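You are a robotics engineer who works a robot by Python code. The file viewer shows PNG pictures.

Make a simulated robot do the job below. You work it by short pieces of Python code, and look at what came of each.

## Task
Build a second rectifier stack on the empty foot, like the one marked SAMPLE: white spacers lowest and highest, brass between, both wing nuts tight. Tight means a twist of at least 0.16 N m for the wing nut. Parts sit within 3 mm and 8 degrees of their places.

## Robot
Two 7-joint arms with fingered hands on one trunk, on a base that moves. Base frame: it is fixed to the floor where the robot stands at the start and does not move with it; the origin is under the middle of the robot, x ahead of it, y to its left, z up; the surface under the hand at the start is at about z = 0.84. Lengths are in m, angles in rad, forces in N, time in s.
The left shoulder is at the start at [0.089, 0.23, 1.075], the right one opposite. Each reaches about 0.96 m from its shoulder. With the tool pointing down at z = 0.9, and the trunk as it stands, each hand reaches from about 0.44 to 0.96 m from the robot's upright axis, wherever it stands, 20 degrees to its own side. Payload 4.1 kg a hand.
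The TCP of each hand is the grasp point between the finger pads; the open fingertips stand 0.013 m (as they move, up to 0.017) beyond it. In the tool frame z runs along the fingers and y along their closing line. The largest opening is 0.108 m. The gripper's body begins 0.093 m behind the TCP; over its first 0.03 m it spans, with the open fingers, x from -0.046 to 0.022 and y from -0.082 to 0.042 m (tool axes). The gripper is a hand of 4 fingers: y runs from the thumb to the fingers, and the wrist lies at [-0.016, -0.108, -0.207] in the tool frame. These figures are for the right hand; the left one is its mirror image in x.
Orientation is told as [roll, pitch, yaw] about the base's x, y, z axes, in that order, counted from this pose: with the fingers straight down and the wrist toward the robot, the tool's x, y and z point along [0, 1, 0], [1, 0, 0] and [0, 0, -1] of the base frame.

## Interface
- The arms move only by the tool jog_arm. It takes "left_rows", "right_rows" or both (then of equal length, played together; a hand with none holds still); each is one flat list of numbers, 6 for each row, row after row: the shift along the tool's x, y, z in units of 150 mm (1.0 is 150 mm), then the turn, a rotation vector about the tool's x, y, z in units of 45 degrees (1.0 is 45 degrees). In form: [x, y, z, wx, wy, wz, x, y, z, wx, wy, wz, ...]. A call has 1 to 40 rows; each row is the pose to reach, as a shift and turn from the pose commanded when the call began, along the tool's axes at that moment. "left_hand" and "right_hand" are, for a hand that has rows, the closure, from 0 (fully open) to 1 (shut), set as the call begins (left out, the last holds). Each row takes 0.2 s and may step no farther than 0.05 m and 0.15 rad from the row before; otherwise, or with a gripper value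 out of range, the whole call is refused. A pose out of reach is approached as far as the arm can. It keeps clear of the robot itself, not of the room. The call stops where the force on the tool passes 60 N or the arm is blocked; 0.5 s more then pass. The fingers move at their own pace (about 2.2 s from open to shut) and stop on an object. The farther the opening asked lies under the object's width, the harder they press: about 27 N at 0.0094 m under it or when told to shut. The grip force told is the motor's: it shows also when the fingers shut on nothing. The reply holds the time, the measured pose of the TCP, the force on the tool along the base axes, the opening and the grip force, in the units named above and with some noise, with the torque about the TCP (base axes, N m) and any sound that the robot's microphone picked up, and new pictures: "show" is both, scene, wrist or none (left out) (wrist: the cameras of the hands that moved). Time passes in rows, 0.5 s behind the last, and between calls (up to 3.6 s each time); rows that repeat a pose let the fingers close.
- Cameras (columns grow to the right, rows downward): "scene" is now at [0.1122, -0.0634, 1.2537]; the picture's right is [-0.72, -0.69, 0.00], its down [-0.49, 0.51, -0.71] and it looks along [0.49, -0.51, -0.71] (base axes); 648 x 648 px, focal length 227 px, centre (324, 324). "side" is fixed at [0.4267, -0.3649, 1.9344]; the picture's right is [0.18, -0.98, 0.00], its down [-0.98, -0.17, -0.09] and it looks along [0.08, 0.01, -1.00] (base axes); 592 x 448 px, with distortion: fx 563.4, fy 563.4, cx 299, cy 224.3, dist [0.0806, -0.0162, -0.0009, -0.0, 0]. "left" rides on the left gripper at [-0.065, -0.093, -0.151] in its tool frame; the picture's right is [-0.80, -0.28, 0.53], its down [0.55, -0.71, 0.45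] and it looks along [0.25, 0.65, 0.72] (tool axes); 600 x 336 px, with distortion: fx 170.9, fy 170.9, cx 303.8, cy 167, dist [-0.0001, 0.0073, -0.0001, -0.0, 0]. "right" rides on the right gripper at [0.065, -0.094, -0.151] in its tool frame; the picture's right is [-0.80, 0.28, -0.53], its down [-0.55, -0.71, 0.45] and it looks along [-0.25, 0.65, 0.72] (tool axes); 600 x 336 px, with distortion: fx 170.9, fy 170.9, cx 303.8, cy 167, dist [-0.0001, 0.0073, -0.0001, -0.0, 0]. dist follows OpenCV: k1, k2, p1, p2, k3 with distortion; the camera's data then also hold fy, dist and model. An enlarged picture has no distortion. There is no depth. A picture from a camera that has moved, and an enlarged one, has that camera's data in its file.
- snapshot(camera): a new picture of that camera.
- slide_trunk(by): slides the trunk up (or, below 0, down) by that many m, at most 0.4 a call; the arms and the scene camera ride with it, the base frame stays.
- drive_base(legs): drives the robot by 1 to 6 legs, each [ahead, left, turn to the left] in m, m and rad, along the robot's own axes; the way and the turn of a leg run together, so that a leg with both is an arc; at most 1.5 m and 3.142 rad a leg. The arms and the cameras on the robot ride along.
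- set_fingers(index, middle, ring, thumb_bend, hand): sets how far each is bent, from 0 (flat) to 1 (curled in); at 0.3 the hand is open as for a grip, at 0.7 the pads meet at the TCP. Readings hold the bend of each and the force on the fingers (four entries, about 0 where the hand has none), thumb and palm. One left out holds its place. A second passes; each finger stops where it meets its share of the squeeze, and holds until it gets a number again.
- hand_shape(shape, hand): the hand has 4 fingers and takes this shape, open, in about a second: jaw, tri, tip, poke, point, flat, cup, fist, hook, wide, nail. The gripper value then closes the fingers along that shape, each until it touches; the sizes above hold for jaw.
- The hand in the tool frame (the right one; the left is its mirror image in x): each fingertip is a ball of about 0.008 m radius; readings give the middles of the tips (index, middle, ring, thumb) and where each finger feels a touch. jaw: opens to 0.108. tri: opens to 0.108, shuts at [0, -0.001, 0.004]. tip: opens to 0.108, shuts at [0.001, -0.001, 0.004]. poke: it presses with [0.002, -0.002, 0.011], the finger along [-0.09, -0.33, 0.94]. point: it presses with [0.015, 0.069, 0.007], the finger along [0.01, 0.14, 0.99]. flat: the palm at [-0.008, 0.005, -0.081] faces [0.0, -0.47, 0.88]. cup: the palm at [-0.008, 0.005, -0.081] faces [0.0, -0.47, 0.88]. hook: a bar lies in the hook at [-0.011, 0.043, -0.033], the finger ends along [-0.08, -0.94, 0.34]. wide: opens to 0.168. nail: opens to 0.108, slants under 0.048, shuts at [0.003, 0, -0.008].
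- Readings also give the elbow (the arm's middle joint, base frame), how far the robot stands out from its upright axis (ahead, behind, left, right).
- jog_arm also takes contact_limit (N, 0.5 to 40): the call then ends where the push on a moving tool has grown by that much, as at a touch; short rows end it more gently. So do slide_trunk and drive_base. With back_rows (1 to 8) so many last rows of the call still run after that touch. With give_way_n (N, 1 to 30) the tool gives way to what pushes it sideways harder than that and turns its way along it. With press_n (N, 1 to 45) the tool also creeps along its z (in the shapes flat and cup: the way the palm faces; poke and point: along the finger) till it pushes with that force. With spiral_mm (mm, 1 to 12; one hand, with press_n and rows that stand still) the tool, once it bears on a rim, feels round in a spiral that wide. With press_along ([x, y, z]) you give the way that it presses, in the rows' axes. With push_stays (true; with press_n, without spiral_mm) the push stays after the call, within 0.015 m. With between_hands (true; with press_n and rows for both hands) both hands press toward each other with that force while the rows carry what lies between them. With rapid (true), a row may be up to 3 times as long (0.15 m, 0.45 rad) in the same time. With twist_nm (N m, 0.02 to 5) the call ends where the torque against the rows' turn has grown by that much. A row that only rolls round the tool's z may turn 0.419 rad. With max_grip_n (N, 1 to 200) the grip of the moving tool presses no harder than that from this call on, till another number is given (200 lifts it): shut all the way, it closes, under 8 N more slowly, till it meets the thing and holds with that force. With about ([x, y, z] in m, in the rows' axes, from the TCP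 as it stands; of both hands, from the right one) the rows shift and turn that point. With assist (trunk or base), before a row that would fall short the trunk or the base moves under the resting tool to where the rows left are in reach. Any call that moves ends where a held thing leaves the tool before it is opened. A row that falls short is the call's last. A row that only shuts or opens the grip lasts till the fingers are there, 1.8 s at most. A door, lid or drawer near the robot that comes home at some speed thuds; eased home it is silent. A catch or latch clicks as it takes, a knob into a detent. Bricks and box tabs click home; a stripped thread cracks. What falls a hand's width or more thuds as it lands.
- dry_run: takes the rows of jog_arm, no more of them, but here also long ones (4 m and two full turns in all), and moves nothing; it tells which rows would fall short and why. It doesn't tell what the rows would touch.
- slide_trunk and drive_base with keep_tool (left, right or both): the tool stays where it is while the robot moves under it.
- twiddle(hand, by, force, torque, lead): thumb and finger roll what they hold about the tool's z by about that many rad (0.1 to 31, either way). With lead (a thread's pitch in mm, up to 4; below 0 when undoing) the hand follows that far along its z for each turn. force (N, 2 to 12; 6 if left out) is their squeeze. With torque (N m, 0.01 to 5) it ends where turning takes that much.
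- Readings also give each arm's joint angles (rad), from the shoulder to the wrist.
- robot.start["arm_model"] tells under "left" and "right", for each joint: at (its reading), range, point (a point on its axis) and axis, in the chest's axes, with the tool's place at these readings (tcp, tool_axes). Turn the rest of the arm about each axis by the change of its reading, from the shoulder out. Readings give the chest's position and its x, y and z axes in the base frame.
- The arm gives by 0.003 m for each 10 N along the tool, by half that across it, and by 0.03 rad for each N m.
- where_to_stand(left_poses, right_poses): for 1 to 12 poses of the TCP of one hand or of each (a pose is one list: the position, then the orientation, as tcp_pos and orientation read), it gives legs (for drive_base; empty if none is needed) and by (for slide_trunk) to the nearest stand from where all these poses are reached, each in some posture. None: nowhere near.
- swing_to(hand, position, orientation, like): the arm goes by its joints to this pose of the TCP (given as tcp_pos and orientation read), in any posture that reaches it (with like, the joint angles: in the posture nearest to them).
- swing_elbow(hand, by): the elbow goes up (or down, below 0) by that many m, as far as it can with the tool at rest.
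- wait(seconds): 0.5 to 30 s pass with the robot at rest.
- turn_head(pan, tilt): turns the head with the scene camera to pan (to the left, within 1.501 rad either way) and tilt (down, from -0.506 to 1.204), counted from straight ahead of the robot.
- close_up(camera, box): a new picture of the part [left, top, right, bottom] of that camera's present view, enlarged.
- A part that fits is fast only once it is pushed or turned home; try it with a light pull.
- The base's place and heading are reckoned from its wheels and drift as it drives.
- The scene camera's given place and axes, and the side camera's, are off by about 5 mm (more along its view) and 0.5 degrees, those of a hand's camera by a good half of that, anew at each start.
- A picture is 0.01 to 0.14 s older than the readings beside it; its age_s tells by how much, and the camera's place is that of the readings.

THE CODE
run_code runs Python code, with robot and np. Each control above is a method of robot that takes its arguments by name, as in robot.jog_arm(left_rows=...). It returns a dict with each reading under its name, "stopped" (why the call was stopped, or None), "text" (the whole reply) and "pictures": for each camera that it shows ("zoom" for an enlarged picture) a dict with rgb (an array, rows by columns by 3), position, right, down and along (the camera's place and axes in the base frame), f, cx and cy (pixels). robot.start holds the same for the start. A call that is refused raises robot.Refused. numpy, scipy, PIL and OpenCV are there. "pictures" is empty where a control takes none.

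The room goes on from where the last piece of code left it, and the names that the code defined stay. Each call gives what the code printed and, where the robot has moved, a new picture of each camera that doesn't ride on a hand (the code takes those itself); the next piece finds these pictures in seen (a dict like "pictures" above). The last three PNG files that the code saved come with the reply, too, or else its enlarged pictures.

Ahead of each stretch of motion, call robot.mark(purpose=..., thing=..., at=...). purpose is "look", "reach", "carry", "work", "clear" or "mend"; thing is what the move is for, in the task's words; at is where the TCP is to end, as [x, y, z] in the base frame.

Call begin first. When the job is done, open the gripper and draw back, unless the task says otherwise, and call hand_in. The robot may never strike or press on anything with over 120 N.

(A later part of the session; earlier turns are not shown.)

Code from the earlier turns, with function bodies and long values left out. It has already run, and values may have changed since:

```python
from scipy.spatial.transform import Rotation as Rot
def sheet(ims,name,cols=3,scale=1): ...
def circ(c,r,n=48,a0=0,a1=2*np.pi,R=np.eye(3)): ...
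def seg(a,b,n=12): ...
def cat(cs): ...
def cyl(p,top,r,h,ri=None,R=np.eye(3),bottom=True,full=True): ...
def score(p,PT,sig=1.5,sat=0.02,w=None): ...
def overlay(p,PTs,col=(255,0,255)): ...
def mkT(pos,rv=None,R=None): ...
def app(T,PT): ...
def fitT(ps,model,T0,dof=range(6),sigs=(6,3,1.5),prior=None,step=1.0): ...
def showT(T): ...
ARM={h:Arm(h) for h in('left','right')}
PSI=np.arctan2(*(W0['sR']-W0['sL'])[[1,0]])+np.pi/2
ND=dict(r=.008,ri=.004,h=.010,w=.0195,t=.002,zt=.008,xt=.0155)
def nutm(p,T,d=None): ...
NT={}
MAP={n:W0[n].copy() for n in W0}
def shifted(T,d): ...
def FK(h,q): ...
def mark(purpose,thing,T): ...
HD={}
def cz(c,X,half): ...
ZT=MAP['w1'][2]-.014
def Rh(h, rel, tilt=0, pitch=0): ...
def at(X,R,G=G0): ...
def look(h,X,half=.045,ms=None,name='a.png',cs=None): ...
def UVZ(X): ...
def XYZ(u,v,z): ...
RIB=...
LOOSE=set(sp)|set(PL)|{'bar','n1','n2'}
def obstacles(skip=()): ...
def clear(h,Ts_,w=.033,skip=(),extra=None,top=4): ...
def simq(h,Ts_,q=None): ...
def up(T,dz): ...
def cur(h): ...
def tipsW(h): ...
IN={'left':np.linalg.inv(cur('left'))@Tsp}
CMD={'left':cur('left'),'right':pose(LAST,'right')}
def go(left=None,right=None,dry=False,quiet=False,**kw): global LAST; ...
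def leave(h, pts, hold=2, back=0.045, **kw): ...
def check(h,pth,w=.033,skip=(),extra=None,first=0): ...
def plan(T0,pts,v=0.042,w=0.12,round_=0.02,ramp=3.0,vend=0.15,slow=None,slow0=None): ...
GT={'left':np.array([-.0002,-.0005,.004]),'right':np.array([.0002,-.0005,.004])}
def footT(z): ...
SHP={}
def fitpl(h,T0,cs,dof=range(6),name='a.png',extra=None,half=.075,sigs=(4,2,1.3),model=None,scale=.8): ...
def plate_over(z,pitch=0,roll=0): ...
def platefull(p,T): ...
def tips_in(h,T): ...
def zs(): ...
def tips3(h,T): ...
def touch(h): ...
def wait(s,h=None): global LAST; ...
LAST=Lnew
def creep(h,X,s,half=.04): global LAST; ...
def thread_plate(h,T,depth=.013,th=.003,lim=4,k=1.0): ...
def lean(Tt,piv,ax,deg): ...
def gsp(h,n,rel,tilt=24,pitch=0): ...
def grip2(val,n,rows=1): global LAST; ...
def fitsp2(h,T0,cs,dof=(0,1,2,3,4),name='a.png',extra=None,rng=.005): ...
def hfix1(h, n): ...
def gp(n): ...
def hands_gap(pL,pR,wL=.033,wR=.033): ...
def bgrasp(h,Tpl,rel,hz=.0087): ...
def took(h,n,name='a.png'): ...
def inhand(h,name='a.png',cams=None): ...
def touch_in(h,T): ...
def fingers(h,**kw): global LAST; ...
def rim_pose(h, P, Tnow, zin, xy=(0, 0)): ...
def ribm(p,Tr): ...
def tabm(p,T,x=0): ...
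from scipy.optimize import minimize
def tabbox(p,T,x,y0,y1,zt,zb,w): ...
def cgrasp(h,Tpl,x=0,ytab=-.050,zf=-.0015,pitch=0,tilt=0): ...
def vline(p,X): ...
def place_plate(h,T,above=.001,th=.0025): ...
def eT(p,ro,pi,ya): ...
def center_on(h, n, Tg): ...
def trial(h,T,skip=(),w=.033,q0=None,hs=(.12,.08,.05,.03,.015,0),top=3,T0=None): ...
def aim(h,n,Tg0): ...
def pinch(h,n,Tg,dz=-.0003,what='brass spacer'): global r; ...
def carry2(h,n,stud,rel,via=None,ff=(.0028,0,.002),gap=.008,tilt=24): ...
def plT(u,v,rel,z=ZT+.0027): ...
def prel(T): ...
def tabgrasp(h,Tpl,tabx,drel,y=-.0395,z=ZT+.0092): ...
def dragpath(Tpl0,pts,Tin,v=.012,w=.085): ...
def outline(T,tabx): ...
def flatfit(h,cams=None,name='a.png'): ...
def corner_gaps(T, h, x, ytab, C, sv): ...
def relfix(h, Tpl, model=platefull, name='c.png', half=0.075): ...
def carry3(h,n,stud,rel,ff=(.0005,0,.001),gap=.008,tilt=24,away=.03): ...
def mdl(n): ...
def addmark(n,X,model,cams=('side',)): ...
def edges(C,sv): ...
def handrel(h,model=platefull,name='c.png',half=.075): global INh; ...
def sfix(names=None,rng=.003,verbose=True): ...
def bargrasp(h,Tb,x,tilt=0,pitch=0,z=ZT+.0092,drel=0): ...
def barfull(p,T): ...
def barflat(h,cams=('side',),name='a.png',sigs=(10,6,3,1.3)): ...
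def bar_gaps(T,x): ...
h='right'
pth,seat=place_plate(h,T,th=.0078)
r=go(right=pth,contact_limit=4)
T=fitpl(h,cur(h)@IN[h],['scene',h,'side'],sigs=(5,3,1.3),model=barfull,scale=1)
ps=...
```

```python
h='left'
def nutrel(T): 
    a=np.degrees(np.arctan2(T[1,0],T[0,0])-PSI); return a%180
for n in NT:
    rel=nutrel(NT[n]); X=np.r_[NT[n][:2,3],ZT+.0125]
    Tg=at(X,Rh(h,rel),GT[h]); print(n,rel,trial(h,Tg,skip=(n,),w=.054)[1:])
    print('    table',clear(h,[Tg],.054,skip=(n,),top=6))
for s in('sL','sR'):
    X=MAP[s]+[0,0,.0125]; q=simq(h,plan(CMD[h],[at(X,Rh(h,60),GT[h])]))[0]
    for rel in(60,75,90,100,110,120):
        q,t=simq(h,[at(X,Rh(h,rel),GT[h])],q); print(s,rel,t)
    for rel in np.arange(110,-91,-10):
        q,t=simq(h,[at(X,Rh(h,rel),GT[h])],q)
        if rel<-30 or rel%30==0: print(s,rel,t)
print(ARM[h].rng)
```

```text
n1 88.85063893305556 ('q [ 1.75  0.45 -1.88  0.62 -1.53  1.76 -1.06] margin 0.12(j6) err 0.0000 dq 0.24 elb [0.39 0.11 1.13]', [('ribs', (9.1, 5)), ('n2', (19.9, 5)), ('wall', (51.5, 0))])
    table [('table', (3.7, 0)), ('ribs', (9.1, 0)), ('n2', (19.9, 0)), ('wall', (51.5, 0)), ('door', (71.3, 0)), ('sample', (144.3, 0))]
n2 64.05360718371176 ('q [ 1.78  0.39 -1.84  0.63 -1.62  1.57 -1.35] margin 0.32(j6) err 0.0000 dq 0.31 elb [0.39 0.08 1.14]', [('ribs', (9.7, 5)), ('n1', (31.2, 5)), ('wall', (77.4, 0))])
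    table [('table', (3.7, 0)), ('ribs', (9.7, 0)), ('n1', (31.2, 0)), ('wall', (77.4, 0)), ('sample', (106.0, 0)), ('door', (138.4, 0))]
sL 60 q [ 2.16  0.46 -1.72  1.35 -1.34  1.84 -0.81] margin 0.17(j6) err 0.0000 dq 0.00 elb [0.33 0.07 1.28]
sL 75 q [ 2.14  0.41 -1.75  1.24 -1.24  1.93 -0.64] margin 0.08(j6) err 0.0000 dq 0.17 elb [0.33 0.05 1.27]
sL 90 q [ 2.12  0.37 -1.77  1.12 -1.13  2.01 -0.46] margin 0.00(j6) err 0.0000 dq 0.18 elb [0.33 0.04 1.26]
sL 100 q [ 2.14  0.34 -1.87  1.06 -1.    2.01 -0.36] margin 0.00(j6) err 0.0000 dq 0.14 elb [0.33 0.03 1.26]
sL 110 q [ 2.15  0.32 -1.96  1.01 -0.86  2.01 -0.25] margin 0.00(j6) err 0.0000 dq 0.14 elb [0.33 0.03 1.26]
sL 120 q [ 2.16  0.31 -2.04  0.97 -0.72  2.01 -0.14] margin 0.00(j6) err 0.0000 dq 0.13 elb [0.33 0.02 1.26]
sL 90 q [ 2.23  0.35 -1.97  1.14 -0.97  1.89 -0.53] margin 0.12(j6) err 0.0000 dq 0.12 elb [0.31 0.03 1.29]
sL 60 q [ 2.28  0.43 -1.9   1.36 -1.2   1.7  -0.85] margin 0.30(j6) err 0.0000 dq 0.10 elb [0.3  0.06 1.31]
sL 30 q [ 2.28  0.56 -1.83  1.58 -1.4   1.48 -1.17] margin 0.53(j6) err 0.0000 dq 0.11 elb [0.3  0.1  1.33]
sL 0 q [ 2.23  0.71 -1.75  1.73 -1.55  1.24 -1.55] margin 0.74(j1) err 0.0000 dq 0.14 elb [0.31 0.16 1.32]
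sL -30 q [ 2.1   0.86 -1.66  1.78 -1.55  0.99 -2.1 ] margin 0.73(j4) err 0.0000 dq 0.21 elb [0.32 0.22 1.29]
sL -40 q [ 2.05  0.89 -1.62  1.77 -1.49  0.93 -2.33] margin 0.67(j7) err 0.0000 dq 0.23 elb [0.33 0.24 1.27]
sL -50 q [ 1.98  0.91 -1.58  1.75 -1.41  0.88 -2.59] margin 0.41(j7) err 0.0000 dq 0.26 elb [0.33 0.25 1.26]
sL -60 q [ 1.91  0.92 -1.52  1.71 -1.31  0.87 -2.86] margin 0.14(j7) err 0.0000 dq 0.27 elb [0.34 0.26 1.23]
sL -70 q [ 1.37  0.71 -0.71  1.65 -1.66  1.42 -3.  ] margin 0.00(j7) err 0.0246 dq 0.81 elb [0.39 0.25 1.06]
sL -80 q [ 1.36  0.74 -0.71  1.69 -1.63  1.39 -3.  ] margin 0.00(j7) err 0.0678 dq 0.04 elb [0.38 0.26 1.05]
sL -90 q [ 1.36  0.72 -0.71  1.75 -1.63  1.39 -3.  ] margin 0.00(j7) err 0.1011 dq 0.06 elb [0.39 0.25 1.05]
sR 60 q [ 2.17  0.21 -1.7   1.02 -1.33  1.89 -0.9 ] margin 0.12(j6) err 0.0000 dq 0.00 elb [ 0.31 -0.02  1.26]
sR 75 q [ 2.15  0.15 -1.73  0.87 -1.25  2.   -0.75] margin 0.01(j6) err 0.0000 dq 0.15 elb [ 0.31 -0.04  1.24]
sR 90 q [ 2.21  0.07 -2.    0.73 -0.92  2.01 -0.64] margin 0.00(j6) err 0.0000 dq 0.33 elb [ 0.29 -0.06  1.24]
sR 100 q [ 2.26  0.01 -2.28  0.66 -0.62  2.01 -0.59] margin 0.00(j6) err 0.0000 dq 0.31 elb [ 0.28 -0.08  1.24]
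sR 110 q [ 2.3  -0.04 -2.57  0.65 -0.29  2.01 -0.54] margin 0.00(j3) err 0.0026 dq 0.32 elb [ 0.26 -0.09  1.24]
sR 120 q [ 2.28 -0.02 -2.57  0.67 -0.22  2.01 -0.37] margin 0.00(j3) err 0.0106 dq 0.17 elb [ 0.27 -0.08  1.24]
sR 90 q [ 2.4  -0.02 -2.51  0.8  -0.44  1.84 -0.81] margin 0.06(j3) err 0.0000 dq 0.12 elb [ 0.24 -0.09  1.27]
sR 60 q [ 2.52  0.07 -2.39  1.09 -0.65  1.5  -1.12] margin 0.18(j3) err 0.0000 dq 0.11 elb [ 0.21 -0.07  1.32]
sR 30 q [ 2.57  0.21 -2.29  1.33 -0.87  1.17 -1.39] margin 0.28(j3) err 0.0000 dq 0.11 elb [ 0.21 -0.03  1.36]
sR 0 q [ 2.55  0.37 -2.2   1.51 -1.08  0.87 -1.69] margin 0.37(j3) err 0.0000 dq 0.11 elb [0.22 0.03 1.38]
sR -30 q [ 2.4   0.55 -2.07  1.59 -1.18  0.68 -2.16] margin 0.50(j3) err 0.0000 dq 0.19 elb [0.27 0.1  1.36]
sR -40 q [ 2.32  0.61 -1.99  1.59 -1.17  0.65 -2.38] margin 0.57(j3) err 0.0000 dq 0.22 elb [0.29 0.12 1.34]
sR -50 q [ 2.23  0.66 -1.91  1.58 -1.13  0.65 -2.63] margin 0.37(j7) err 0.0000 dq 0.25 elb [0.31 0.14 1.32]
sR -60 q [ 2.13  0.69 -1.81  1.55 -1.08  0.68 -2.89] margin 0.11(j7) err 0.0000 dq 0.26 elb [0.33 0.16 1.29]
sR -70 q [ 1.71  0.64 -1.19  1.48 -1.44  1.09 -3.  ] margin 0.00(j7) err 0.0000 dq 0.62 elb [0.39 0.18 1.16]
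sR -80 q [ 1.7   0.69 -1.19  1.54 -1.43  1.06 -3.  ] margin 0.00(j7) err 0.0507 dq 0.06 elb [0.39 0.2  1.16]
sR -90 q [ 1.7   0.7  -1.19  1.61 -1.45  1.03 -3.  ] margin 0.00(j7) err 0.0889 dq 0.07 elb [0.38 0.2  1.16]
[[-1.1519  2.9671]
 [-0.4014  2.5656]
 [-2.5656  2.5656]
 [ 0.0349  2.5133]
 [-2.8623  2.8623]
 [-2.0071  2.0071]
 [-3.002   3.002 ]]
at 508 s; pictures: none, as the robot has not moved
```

```python
h='left'; n='n2'; rel=nutrel(NT[n]); Tn=at(np.r_[NT[n][:2,3],ZT+.0125],Rh(h,rel),GT[h]); Th_=up(Tn,.022)
pL=plan(CMD[h],[mkT(XYZ(.67,-.025,.945),R=Rh(h,rel-8,2)),up(Tn,.05),Th_],v=.03,w=.1,slow=(.015,.012))
TR=mkT(XYZ(.43,-.47,1.04),R=Rh('right',-30,0))
pR=leave('right',[TR],hold=2,back=.05,v=.035)
check('left',pL,.054,skip=()); check('right',pR,.037,first=2)
for rl in(60,30,0,-55):
    print(rl,hands_gap([at(MAP['sR']+[0,0,.0125],Rh(h,rl),GT[h])]*3,[TR]*3,.045))
print(len(pL),len(pR)); print(go(left=pL,right=pR,dry=True))
```

```text
left 15 q [ 1.8   0.4  -1.82  0.63 -1.63  1.6  -1.38] margin 0.39(j6) err 0.0000 dq 0.19 elb [0.39 0.08 1.15]
    [('n2', (13.8, 28)), ('ribs', (24.7, 28)), ('table', (25.7, 28)), ('n1', (34.1, 28)), ('wall', (77.4, 28))]
right 14 q [ 1.7   1.52 -1.32  2.26  1.35 -1.51  1.51] margin 0.14(j4) err 0.0000 dq 0.08 elb [ 0.07 -0.66  1.2 ]
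    [('stack', (11.2, 0)), ('sR', (21.6, 0)), ('sL', (49.1, 0)), ('sample', (61.1, 0)), ('foot', (100.3, 0))]
60 (-49, 0)
30 (-8, 0)
0 (21, 0)
-55 (115, 0)
15 14
every row is in reach
left fingertips at the last pose, as now bent (base frame): [[0.645, -0.299, 0.884], [0.614, -0.314, 0.94], [0.599, -0.303, 0.949], [0.597, -0.336, 0.886]]
right fingertips at the last pose, as now bent (base frame): [[0.223, -0.609, 1.035], [0.208, -0.621, 1.036], [0.182, -0.615, 1.111], [0.193, -0.587, 1.037]]
at 508 s; pictures: scene, side
```

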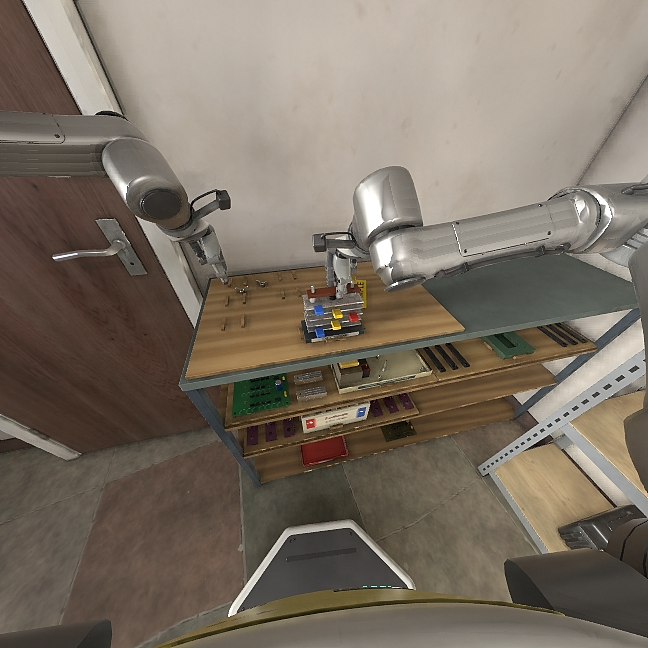

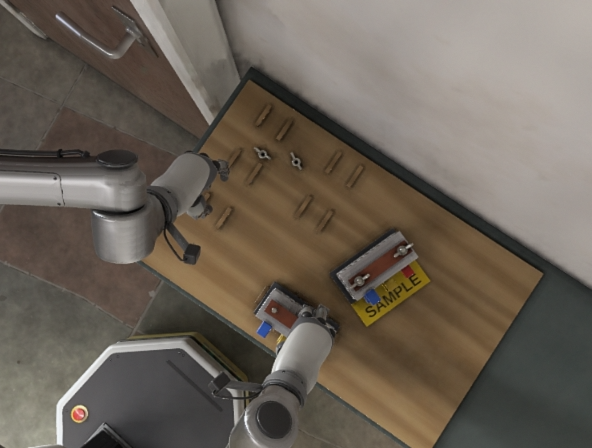

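```python
for (u,v,z,rl) in[(.42,-.56,1.02,-45),(.42,-.58,1.0,-45),(.42,-.60,1.0,-50),(.40,-.58,1.0,-60)]:
    TR=mkT(XYZ(u,v,z),R=Rh('right',rl,0)); pR=leave('right',[mkT(XYZ(.44,-.36,1.03),R=Rh('right',-15,0)),TR],hold=2,back=.05,v=.04); check('right',pR,.037,first=4)
    print([hands_gap([at(MAP['sR']+[0,0,.0125],Rh(h,r_),GT[h])]*3,[TR]*3,.045)[0] for r_ in(65,45,30,0)], clear('right',[TR],.037,top=3))
```

```text
right 15 q [ 1.64  1.62 -1.37  2.19  1.28 -1.54  1.59] margin 0.14(j4) err 0.0000 dq 0.08 elb [ 0.04 -0.67  1.19]
    [('sR', (30.0, 1)), ('stack', (54.9, 0)), ('sample', (70.3, 1)), ('sL', (75.3, 0)), ('foot', (144.0, 0))]
[19, 28, 31, 87] [('table', (157.3, 0)), ('sR', (252.9, 0)), ('stack', (266.0, 0))]
right 16 q [ 1.59  1.65 -1.39  2.18  1.24 -1.48  1.57] margin 0.14(j4) err 0.0000 dq 0.08 elb [ 0.03 -0.67  1.18]
    [('sR', (29.5, 1)), ('stack', (54.7, 0)), ('sample', (70.0, 1)), ('sL', (73.1, 0)), ('table', (137.3, 22))]
[47, 44, 49, 103] [('table', (137.3, 0)), ('sR', (254.1, 0)), ('stack', (265.2, 0))]
right 16 q [ 1.58  1.65 -1.4   2.15  1.23 -1.51  1.6 ] margin 0.14(j4) err 0.0000 dq 0.08 elb [ 0.03 -0.67  1.18]
    [('sR', (30.1, 1)), ('stack', (55.0, 0)), ('sample', (70.3, 1)), ('sL', (75.7, 0)), ('table', (137.3, 22))]
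[61, 58, 68, 124] [('table', (137.3, 0)), ('sR', (266.7, 0)), ('stack', (277.2, 0))]
right 16 q [ 1.62  1.63 -1.41  2.22  1.27 -1.66  1.83] margin 0.14(j4) err 0.0000 dq 0.08 elb [ 0.03 -0.67  1.19]
    [('sR', (29.9, 0)), ('stack', (55.2, 0)), ('sample', (70.3, 0)), ('sL', (78.0, 0)), ('table', (137.3, 22))]
[30, 37, 48, 99] [('table', (137.3, 0)), ('sR', (250.9, 0)), ('stack', (263.4, 0))]
at 508 s; pictures: none, as the robot has not moved
```

```python
TR=mkT(XYZ(.42,-.60,1.0),R=Rh('right',-50,0)); pR=leave('right',[mkT(XYZ(.44,-.36,1.03),R=Rh('right',-15,0)),TR],hold=2,back=.05,v=.04)
q=simq('right',pR)[0]; J=FK('right',q)[1]; print(np.round(UVZ(np.array(J)),2)); print(obstacles(())['rack'](np.array(J)))
```

```text
[[-0.06 -0.24  1.05]
 [-0.04 -0.31  1.07]
 [-0.03 -0.42  1.1 ]
 [ 0.03 -0.67  1.18]
 [ 0.13 -0.63  1.18]
 [ 0.34 -0.53  1.21]
 [ 0.36 -0.55  1.16]]
[0.6303 0.5611 0.4518 0.2012 0.2449 0.3851 0.3724]
at 508 s; pictures: none, as the robot has not moved
```

```python
mark('clear','brown bar',TR)
r=go(right=pR,left=pL,right_hand=.66,left_hand=.5); print(r['stopped'])
MAP.pop('dtop',None)
if 'bar' in LOOSE: LOOSE.remove('bar')
sfix(['sL','sR','sS','sn1'],verbose=True)
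TB=fitpl('right',plate_over(.971),['scene','side'],sigs=(4,2,1.3),model=barfull,scale=.8,name='b.png')
print(np.round(np.degrees(Rot.from_matrix(footT(0)[:3,:3].T@TB[:3,:3]).as_euler('xyz')),2))
print(LAST['left_fingertips'],LAST['left_width'])
look('left',NT['n2'][:3,3],.05,lambda p:[nutm(p,NT['n2']),nutm(p,NT['n1'])])
```

```text
t 512.5 left [0.6247, -0.3162, 0.8891] [ 0.1  0.3 40.1] F [0.1, -0.5, -0.5] M [0.01, -0.01, -0.01] w 0.052 g 0.0 q [ 1.8   0.41 -1.8   0.62 -1.64  1.6  -1.39]
   read-cmd mm [-0.5  0.6  0.7] mrad [-2.  6. -6.]
t 512.5 right [0.1452, -0.7186, 1.0021] [  0.2  -0.2 -73.9] F [0.1, -0.1, 0.2] M [0.02, -0.01, -0.04] w 0.0352 g 0.0 q [ 1.58  1.64 -1.38  2.14  1.23 -1.53  1.61]
   read-cmd mm [ 0.9 -0.6  2.1] mrad [-2. -5. -4.]
None
scene [ 1.5  0.2  0.3 -1.8  0.2  2.6] [('sL', np.float64(1.59)), ('sR', np.float64(1.7)), ('sS', np.float64(1.36)), ('sn1', np.float64(1.03))] ['sL', 'sR', 'sS', 'sn1']
plate [   0.3289   -0.3733    0.9709   -1.6947   -0.0856 -113.5112] 1.36 vs guess [ 0.2 -1.  -0.1]
[-1.69 -0.09  0.12]
[[-0.0004, 0.0335, 0.0049], [0.01, -0.0043, -0.0509], [0.0269, -0.0082, -0.0598], [0.0026, -0.0351, 0.0033]] 0.052
at 512 s; pictures: scene, side, b.png, a.png
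```

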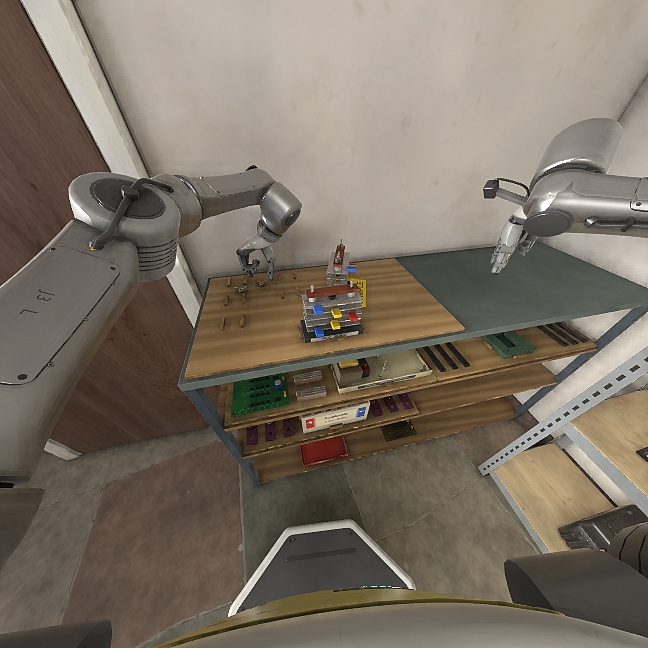

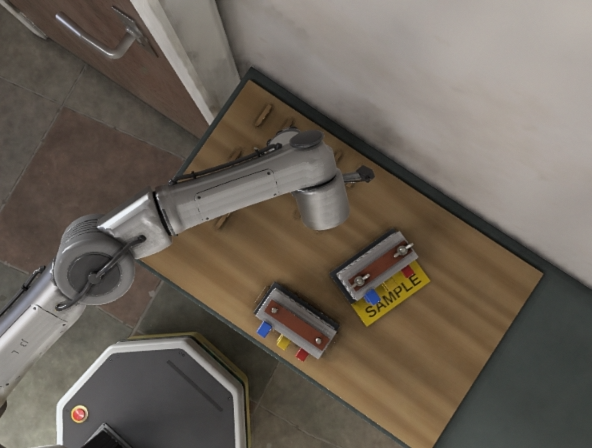

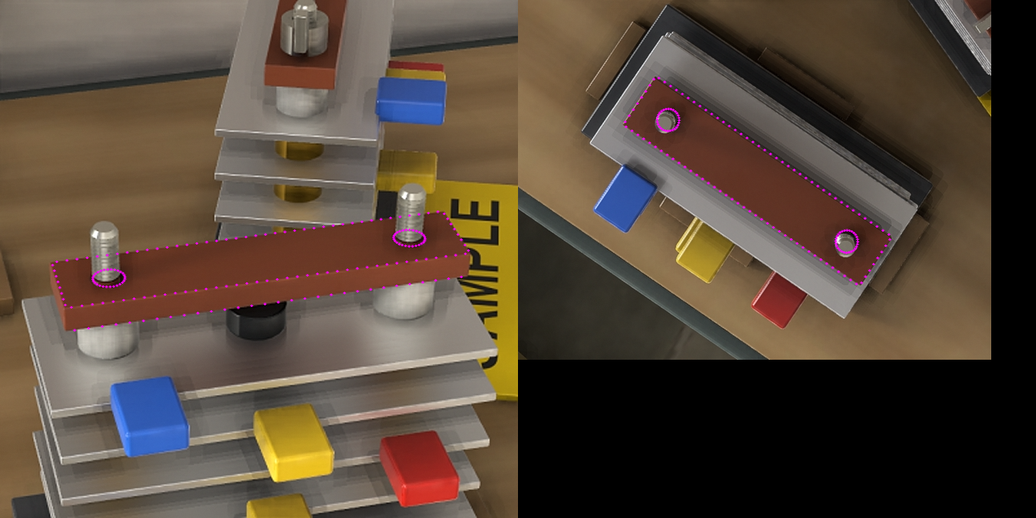

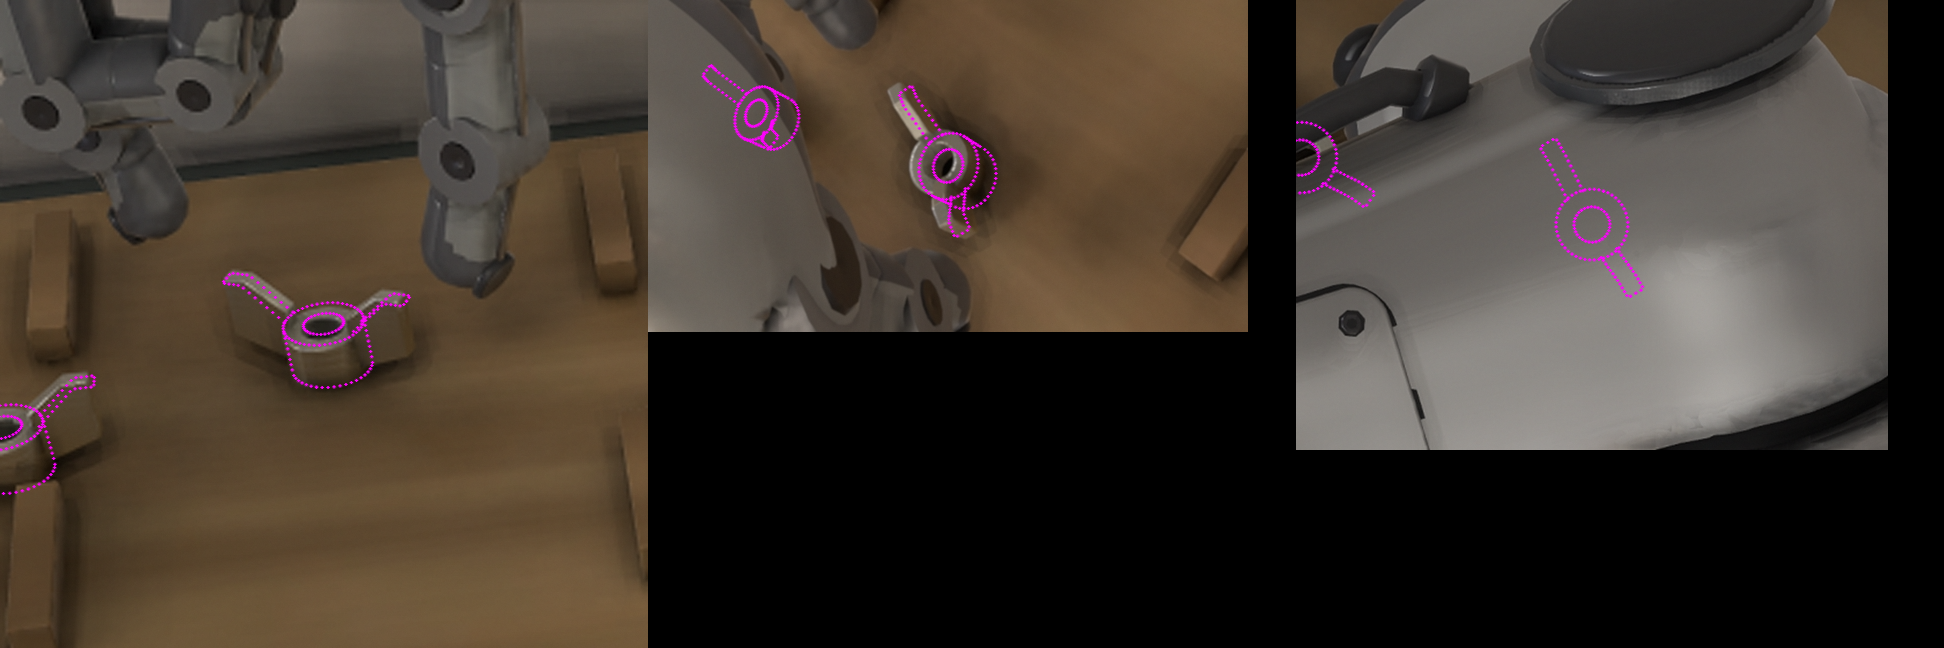

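```python
def nutfull(p,T):
    cs=[nutm(p,T)]; c=np.linalg.inv(T)@np.r_[p['position'],1]; t=np.sign(c[1])*.002
    if abs(c[1])>.3*abs(c[2]):
        for s in(1,-1): cs.append(app(T,cat([seg([s*.0195,t,.008],[s*ND['xb'],t,ND['zb']],8),seg([s*ND['xb'],t,ND['zb']],[s*.008,t,ND['zr']],8)])))
    return cat(cs)
ND.update(xb=.0215,zb=-.003,zr=-.008)
ps=[cz('scene',NT['n1'][:3,3],.03),cz('scene',NT['n2'][:3,3],.03)]
Tq=[fitT([p],nutm,NT[k],[0,1,5],(4,2,1.3))[0] for p,k in zip(ps,('n1','n2'))]
def f(x):
    ND.update(xb=x[0]*1e-3,zb=x[1]*1e-3,zr=x[2]*1e-3); return -sum(score(p,nutfull(p,T_),2) for p,T_ in zip(ps,Tq))
rr=minimize(f,[21.5,-3,-8],method='Nelder-Mead',options=dict(initial_simplex=np.array([21.5,-3,-8])+np.vstack([np.zeros(3),np.eye(3)]))); f(rr.x); print(ND,[showT(t) for t in Tq])
def ballm(p,X,r=.008):
    z=X-p['position']; z/=np.linalg.norm(z); x=np.cross(z,[0,0,1.]); x/=np.linalg.norm(x); return circ(X,r,32,R=np.c_[x,np.cross(z,x),z])
h='left'; HD.clear(); pl=cz(h,NT['n2'][:3,3]+[0,0,.012],.045)
T4,s4=fitT([pl],nutm,NT['n2'],[0,1,5],(6,3,1.3)); T5,s5=fitT([pl],nutm,T4,[0,1,2,5],(3,1.3)); print(showT(T4),s4,showT(T5),s5,showT(NT['n2']))
p2=cz('scene',NT['n2'][:3,3]+[0,0,.012],.045)
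W=tipsW(h)
sheet([overlay(ps[0],[nutfull(ps[0],Tq[0])]),overlay(p2,[nutfull(p2,Tq[1]),ballm(p2,W[0]),ballm(p2,W[3])]),overlay(pl,[nutm(pl,T4),ballm(pl,W[0]),ballm(pl,W[3])])],'a.png',3)
print(np.round(tips3(h,T4)*1e3,1),np.round(tips3(h,Tq[1])*1e3,1))
```

```text
{'r': 0.008, 'ri': 0.004, 'h': 0.01, 'w': 0.0195, 't': 0.002, 'zt': 0.008, 'xt': 0.0155, 'xb': np.float64(0.019588802800888698), 'zb': np.float64(-0.0019839112893678375), 'zr': np.float64(-0.006900391983653584)} [array([   0.6269,   -0.2496,    0.86  ,    0.    ,    0.    , -116.9048]), array([   0.6278,   -0.3177,    0.8602,    0.    ,    0.    , -143.7824])]
[   0.6252   -0.314     0.8602    0.        0.     -138.9826] 1.3815034195805203 [   0.625    -0.3159    0.8626    0.        0.     -135.1253] 1.387126858502425 [   0.625    -0.3172    0.8602    0.        0.     -139.5773]
[[-31.6   2.3  23.8]
 [  5.7  -8.6  79.9]
 [ 36.9  -1.8  25.9]] [[-31.8  -4.9  23.8]
 [  6.3 -12.6  79.9]
 [ 36.8  -3.3  25.9]]
at 512 s; pictures: a.png
```

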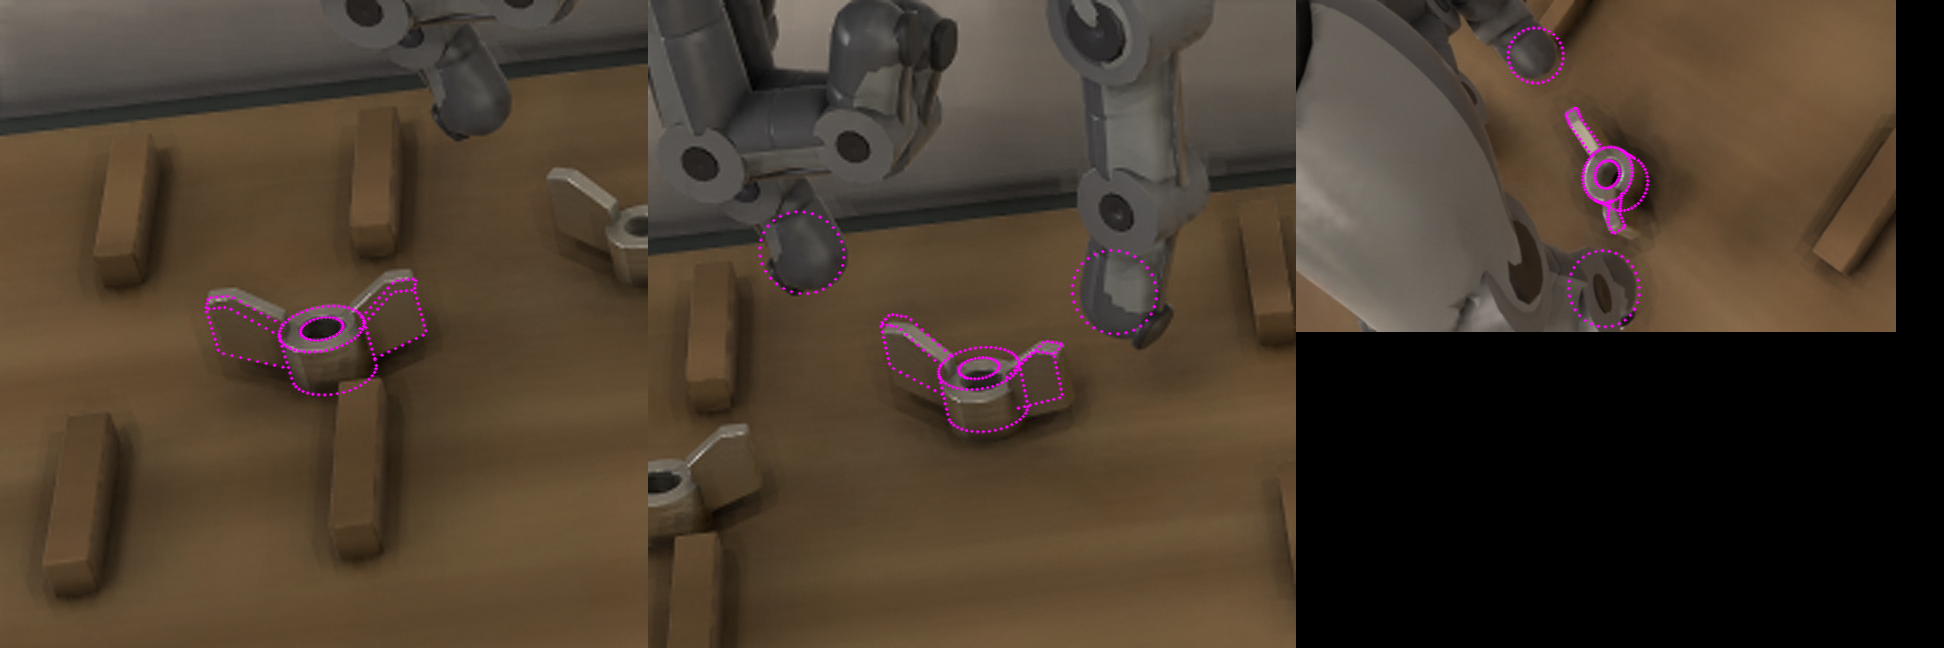

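```python
ND.update(xb=.0205,zb=-.002,zr=-.007)
def nutaim(h,Tnut,zball,tipx=(0,.002),half=.028):
    # tool pose (command frame) that puts the closing pads on the two wing ends
    a=np.array([tipx[0],half,.0049]); b=np.array([tipx[1],-half-.0012,.0035]); C=cur(h)
    A,B=C[:3,:3]@a+C[:3,3],C[:3,:3]@b+C[:3,3]; d=A-B
    da=(np.arctan2(Tnut[1,0],Tnut[0,0])-np.arctan2(d[1],d[0])+np.pi/2)%np.pi-np.pi/2
    Rz=Rot.from_rotvec([0,0,da]).as_matrix(); R=Rz@C[:3,:3]; m=R@(a+b)/2
    X=Tnut[:3,3]+[0,0,zball-.01]-m
    return mkT(X-(C-CMD[h])[:3,3],R=Rz@CMD[h][:3,:3]),np.degrees(da)
Tm=mkT((T4[:3,3]*.6+T5[:3,3]*.4),R=T4[:3,:3])
Tg,da=nutaim(h,Tm,.0125); print(da,np.round((Tg-CMD[h])[:3,3]*1e3,1))
mark('reach','wing nut',Tg)
r=go(left=[up(Tg,.014),up(Tg,.007),up(Tg,.003),up(Tg,.001),Tg],contact_limit=2); print(r['stopped'],r['left_finger forces'])
def nutlook(h,G_,half=.04,dof=[0,1,5],sigs=(5,3,1.3),side=False):
    HD.clear(); pl=cz(h,G_[:3,3],half); T4,s4=fitT([pl],nutm,G_,dof,sigs); T5,s5=fitT([pl],nutm,T4,[0,1,2,5],(3,1.3)); p2=cz('scene',G_[:3,3],half); W=tipsW(h)
    print('hand cam',showT(T4),round(s4,2),showT(T5),round(s5,2)); print('tips in nut',np.round(tips3(h,T4)[[0,2]]*1e3,1).tolist(),np.round(tips3(h,T5)[[0,2]]*1e3,1).tolist())
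    sheet([overlay(p2,[nutm(p2,G_),ballm(p2,W[0]),ballm(p2,W[3])]),p2['rgb'],overlay(pl,[nutm(pl,T4),ballm(pl,W[0]),ballm(pl,W[3])])],'a.png',3); return T4,T5
T4,T5=nutlook(h,NT['n2'])
```

```text
2.9104177679461665 [  1.6   1.2 -21.3]
t 514.1 left [0.6262, -0.3188, 0.8683] [ 0.2  0.2 42.9] F [0.6, 0.3, -0.3] M [-0.01, 0.01, -0.01] w 0.052 g 0.1 q [ 1.77  0.37 -1.81  0.56 -1.64  1.61 -1.36]
   read-cmd mm [-0.6 -3.2  1.2] mrad [ 0.  4. -7.]
None [0.1, 0.0, 0.1, 0.0, 0.1, 0.0]
hand cam [   0.6261   -0.3161    0.8602    0.        0.     -135.1498] 1.22 [   0.6257   -0.3176    0.8622    0.        0.     -135.5002] 1.23
tips in nut [[-31.7, 3.5, 3.1], [36.8, -1.8, 4.9]] [[-33.0, 2.5, 1.1], [35.5, -2.4, 2.9]]
at 514 s; pictures: scene, side, a.png
```

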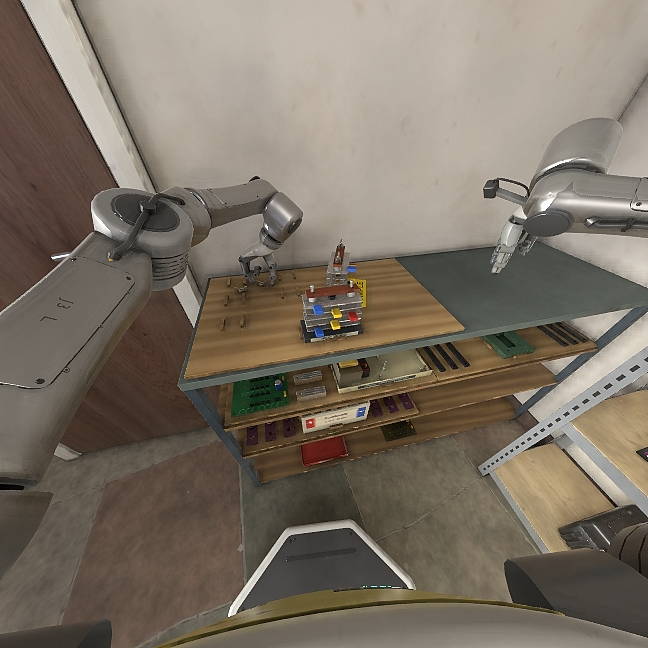

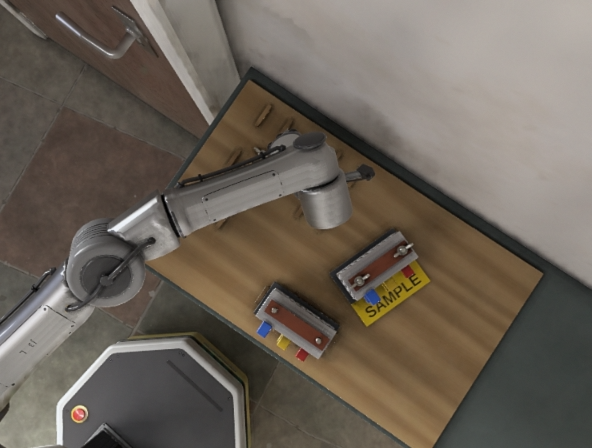

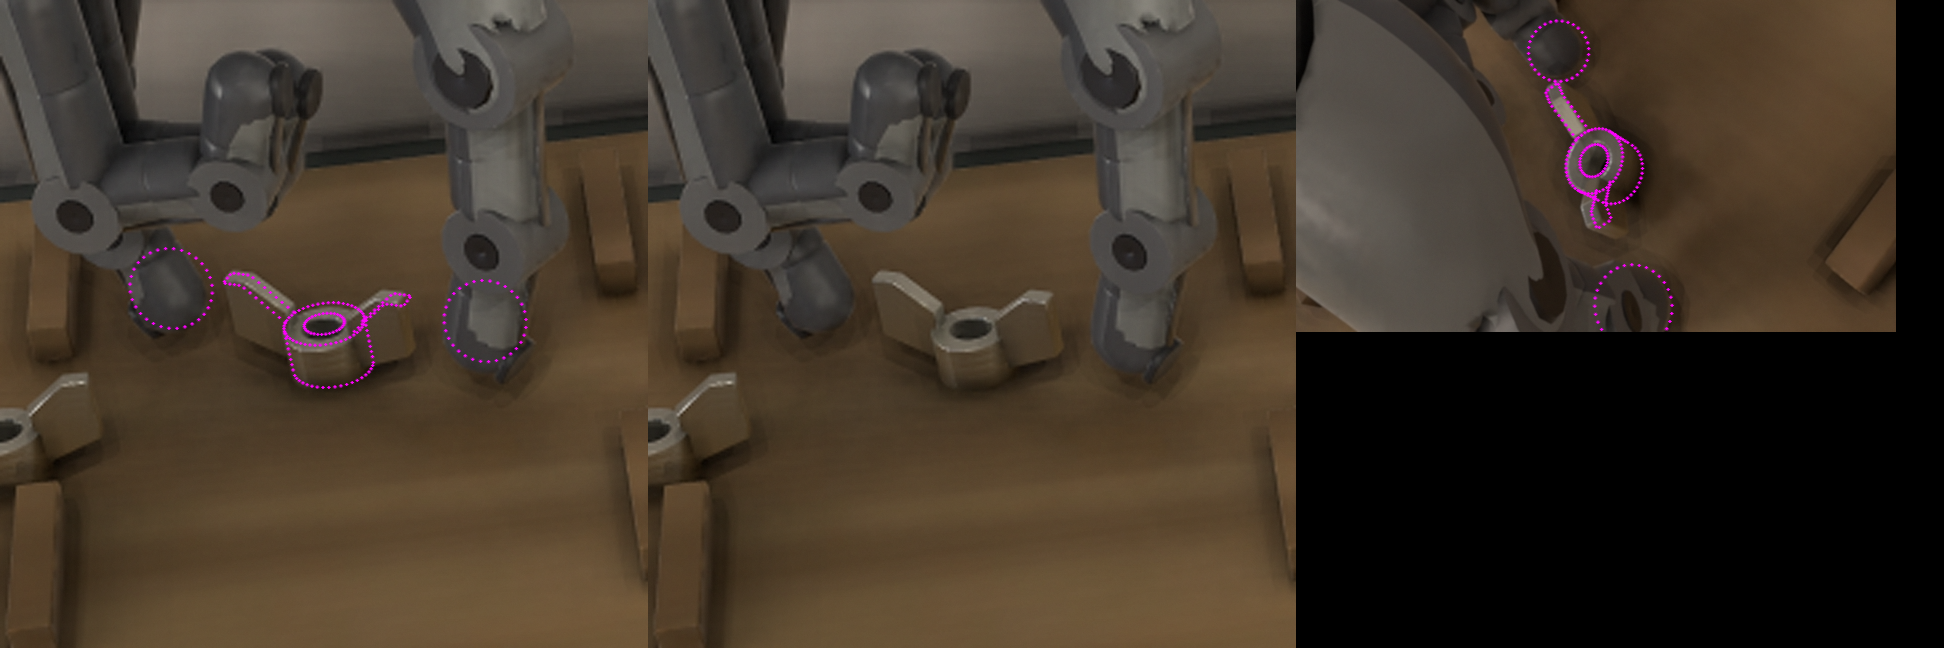

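```python
pl=cz(h,NT['n2'][:3,3],.03); ims=[]
for dz in(0,.001,.002,.003):
    best=None
    for dx in(-.001,0,.001):
        for dy in(0,.0015,.003):
            T_,s_=fitT([pl],nutm,shifted(NT['n2'],[dx,dy,dz]),[0,1],(2,1.3))
            if best is None or s_>best[1]: best=(T_,s_)
    T_,s_=fitT([pl],nutm,best[0],[0,1,5],(1.3,)); print(dz,showT(best[0]),round(best[1],3),showT(T_),round(s_,3),np.round(tips3(h,T_)[[0,2]]*1e3,1).tolist()); ims.append(overlay(pl,[nutm(pl,T_)]))
sheet(ims+[pl['rgb']],'a.png',3)
```

```text
0 [   0.626    -0.3161    0.8602    0.        0.     -139.5773] 0.994 [   0.626    -0.3161    0.8602    0.        0.     -139.6063] 0.994 [[-31.9, 1.1, 3.1], [36.8, 1.1, 4.9]]
0.001 [   0.6259   -0.3168    0.8612    0.        0.     -139.5773] 1.01 [   0.6259   -0.3168    0.8612    0.        0.     -139.5819] 1.01 [[-32.4, 0.7, 2.1], [36.3, 0.6, 3.9]]
0.002 [   0.6258   -0.3175    0.8622    0.        0.     -139.5773] 1.017 [   0.6258   -0.3175    0.8622    0.        0.     -139.4791] 1.017 [[-32.9, 0.3, 1.1], [35.7, 0.1, 2.9]]
0.003 [   0.6256   -0.3182    0.8632    0.        0.     -139.5773] 1.009 [   0.6256   -0.3182    0.8632    0.        0.     -136.2125] 1.169 [[-33.5, 1.8, 0.1], [35.0, -2.3, 1.9]]
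at 514 s; pictures: a.png
```

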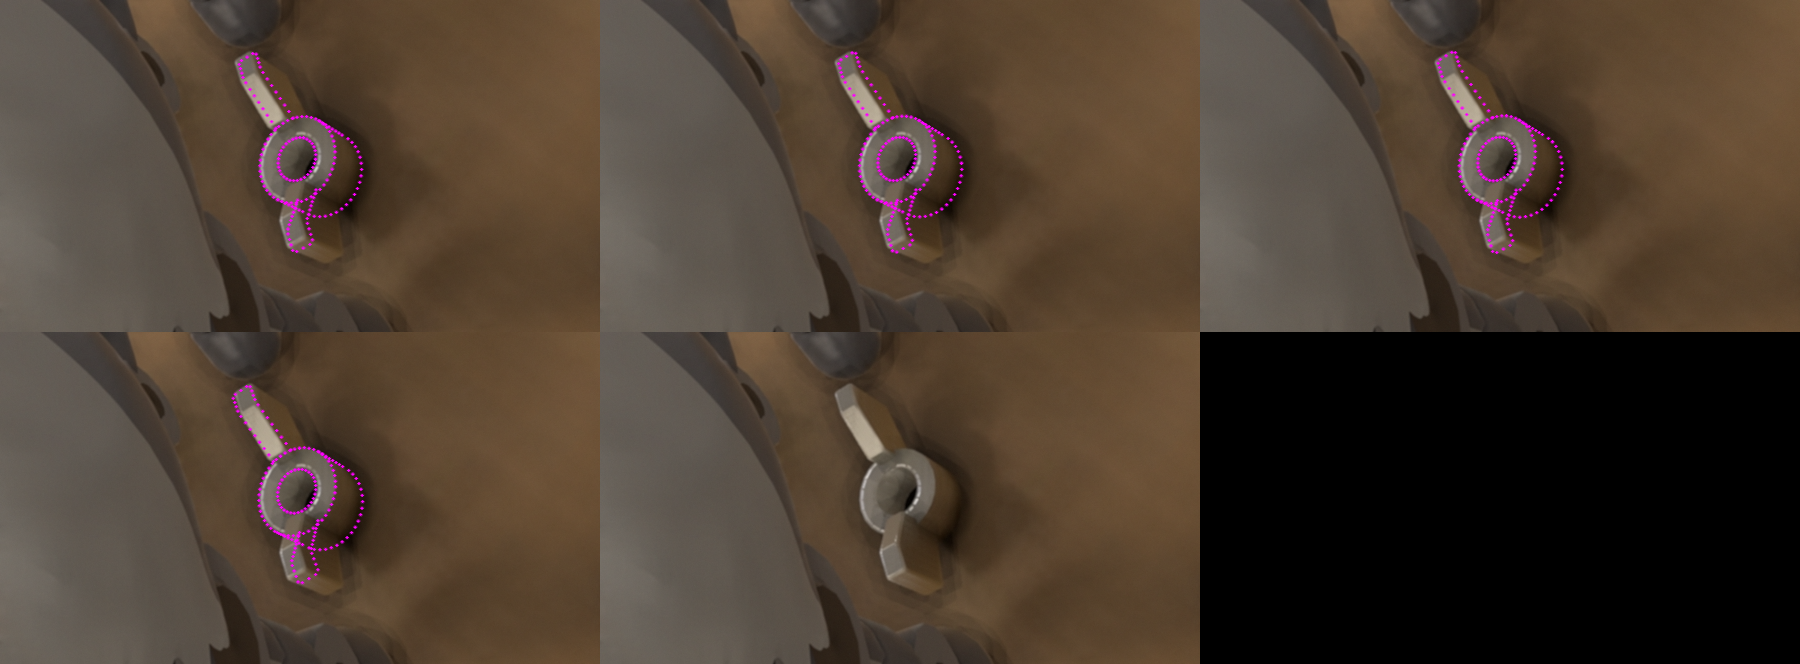

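```python
ps=[pl,cz('scene',NT['n1'][:3,3],.03),cz('scene',NT['n2'][:3,3],.03)]
ND0=dict(ND); keys=['zt','xt','w','h','xb','zb','zr']
def nutm(p,T,d=None):
    d=d or ND; cs=[]
    for s in(1,-1):
        for t in(1,-1):
            cs+=[seg([s*d['xt'],t*d['t'],d['zt']],[s*d['w'],t*d['t'],d['zt']],4),seg([s*.0075,t*d['t'],d.get('z0',0)],[s*d['xt'],t*d['t'],d['zt']],8)]
        cs+=[seg([s*d['w'],-d['t'],d['zt']],[s*d['w'],d['t'],d['zt']],3)]
    return cat([app(T,cat(cs)),cyl(p,T[:3,3],d['r'],d['h'],d['ri'],R=T[:3,:3])])
ND.update(zt=.0098,xt=.0152,w=.019,h=.009,z0=.002,xb=.021,zb=-.001,zr=-.006); keys+=['z0']
Tq=[shifted(NT['n2'],[.0008,-.0003,.002]),NT['n1'].copy(),NT['n2'].copy()]
for it in range(3):
    Tq=[fitT([p],nutfull,T_,[0,1],(2,1.3))[0] for p,T_ in zip(ps,Tq)]
    x0=np.array([ND[k] for k in keys])*1e3
    def f(x):
        ND.update({k:v*1e-3 for k,v in zip(keys,x)}); return -sum(score(p,nutfull(p,T_),2.0 if it<2 else 1.3) for p,T_ in zip(ps,Tq))
    rr=minimize(f,x0,method='Nelder-Mead',options=dict(maxfev=600,initial_simplex=np.vstack([x0,x0+np.eye(len(x0))*.5]))); f(rr.x); print({k:round(v*1e3,1) for k,v in ND.items()},rr.fun)
print([showT(t) for t in Tq])
sheet([overlay(p,[nutfull(p,T_)]) for p,T_ in zip(ps,Tq)],'a.png',3)
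```

```text
{'r': 8.0, 'ri': 4.0, 'h': np.float64(8.0), 'w': np.float64(18.9), 't': 2.0, 'zt': np.float64(9.8), 'xt': np.float64(14.0), 'xb': np.float64(17.9), 'zb': np.float64(-3.1), 'zr': np.float64(-6.5), 'z0': np.float64(4.6)} -4.349287450363028
{'r': 8.0, 'ri': 4.0, 'h': np.float64(8.0), 'w': np.float64(18.8), 't': 2.0, 'zt': np.float64(9.8), 'xt': np.float64(14.0), 'xb': np.float64(17.9), 'zb': np.float64(-2.9), 'zr': np.float64(-6.6), 'z0': np.float64(4.7)} -4.357957666676432
{'r': 8.0, 'ri': 4.0, 'h': np.float64(7.5), 'w': np.float64(18.8), 't': 2.0, 'zt': np.float64(9.8), 'xt': np.float64(14.0), 'xb': np.float64(18.0), 'zb': np.float64(-2.8), 'zr': np.float64(-6.8), 'z0': np.float64(4.7)} -3.9596696356647563
[array([   0.6257,   -0.3175,    0.8622,    0.    ,    0.    , -139.5773]), array([   0.6269,   -0.2496,    0.86  ,    0.    ,    0.    , -114.7803]), array([   0.6232,   -0.3161,    0.8602,    0.    ,    0.    , -139.5773])]
at 514 s; pictures: a.png
```

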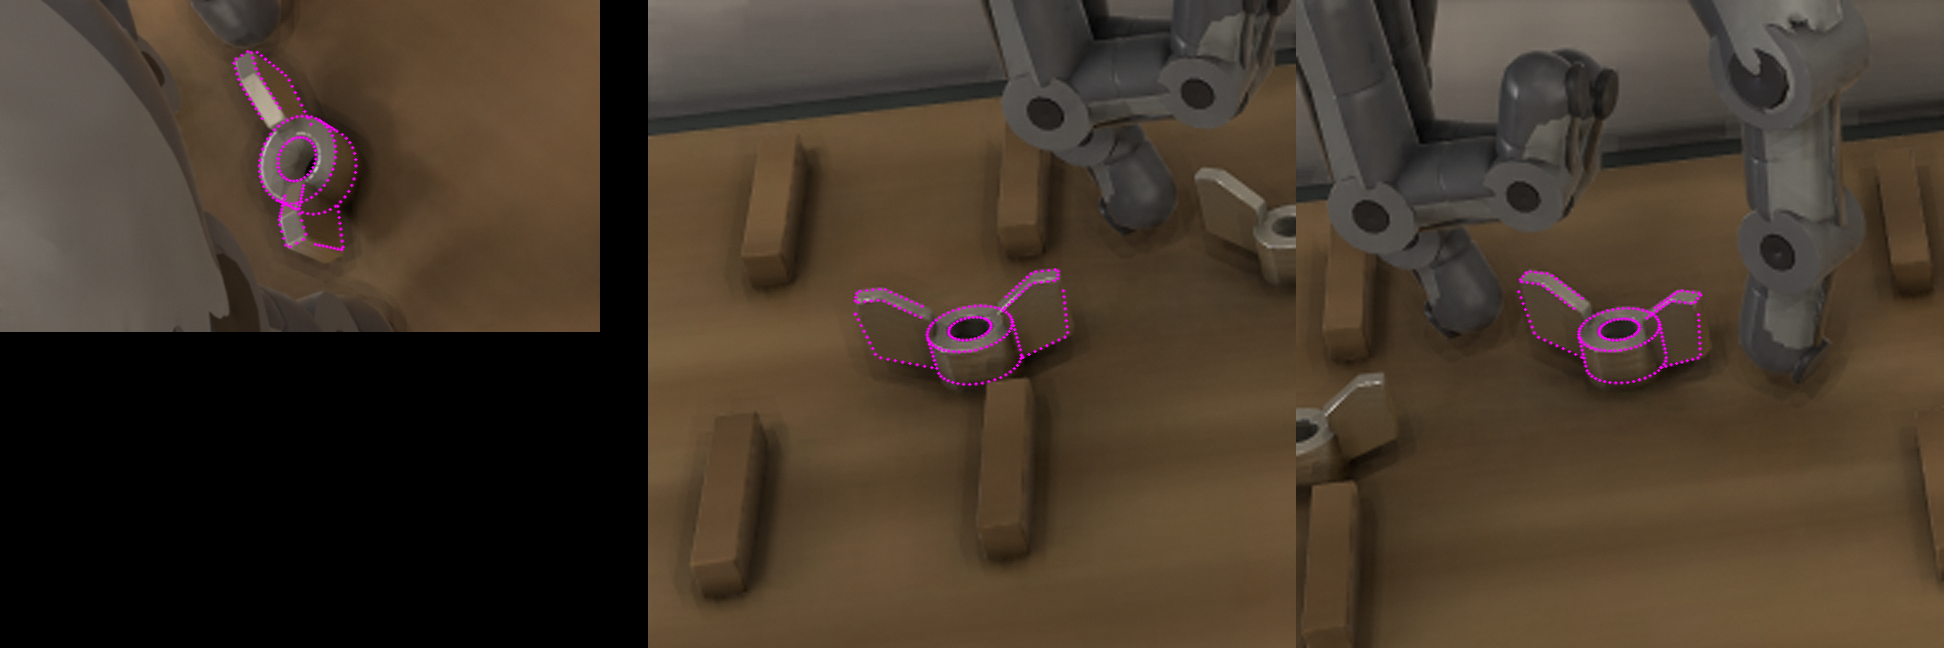

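```python
ND.update(h=.008,zt=.010,w=.0188,xt=.014,z0=.0045,xb=.020,zb=-.002,zr=-.0065)
for k in NT: NT[k][2,3]=ZT+.0083
r=go(left=[CMD[h]]*4,left_hand=1,max_grip_n=6); touch(h)
T4,T5=nutlook(h,shifted(NT['n2'],[.0007,0,.002]),.035,sigs=(3,1.3))
```

```text
t 516.4 left [0.6261, -0.3189, 0.8684] [ 0.2  0.2 42.9] F [0.9, 0.3, 0.3] M [0.01, -0.01, 0.0] w 0.032 g 6.2 q [ 1.77  0.37 -1.81  0.56 -1.64  1.61 -1.36]
   read-cmd mm [-0.7 -3.3  1.3] mrad [ 0.  4. -7.]
touch-centre [[0.0, -6.2, 0.3], None, None, [-0.1, 5.9, -0.3]] [5.7, 0.1, 0.0, 0.0, 5.8, 0.0] [[0.2, 24.2, 4.5], [9.3, -4.1, -60.9], [26.9, -5.7, -70.0], [1.5, -25.6, 3.5]]
hand cam [   0.6251   -0.3174    0.8602    0.        0.     -140.2503] 1.5 [   0.625    -0.3177    0.8606    0.        0.     -140.2455] 1.5
tips in nut [[-24.0, 0.2, 3.6], [25.8, 1.7, 4.8]] [[-24.2, 0.1, 3.3], [25.6, 1.5, 4.4]]
at 516 s; pictures: scene, side, a.png
```

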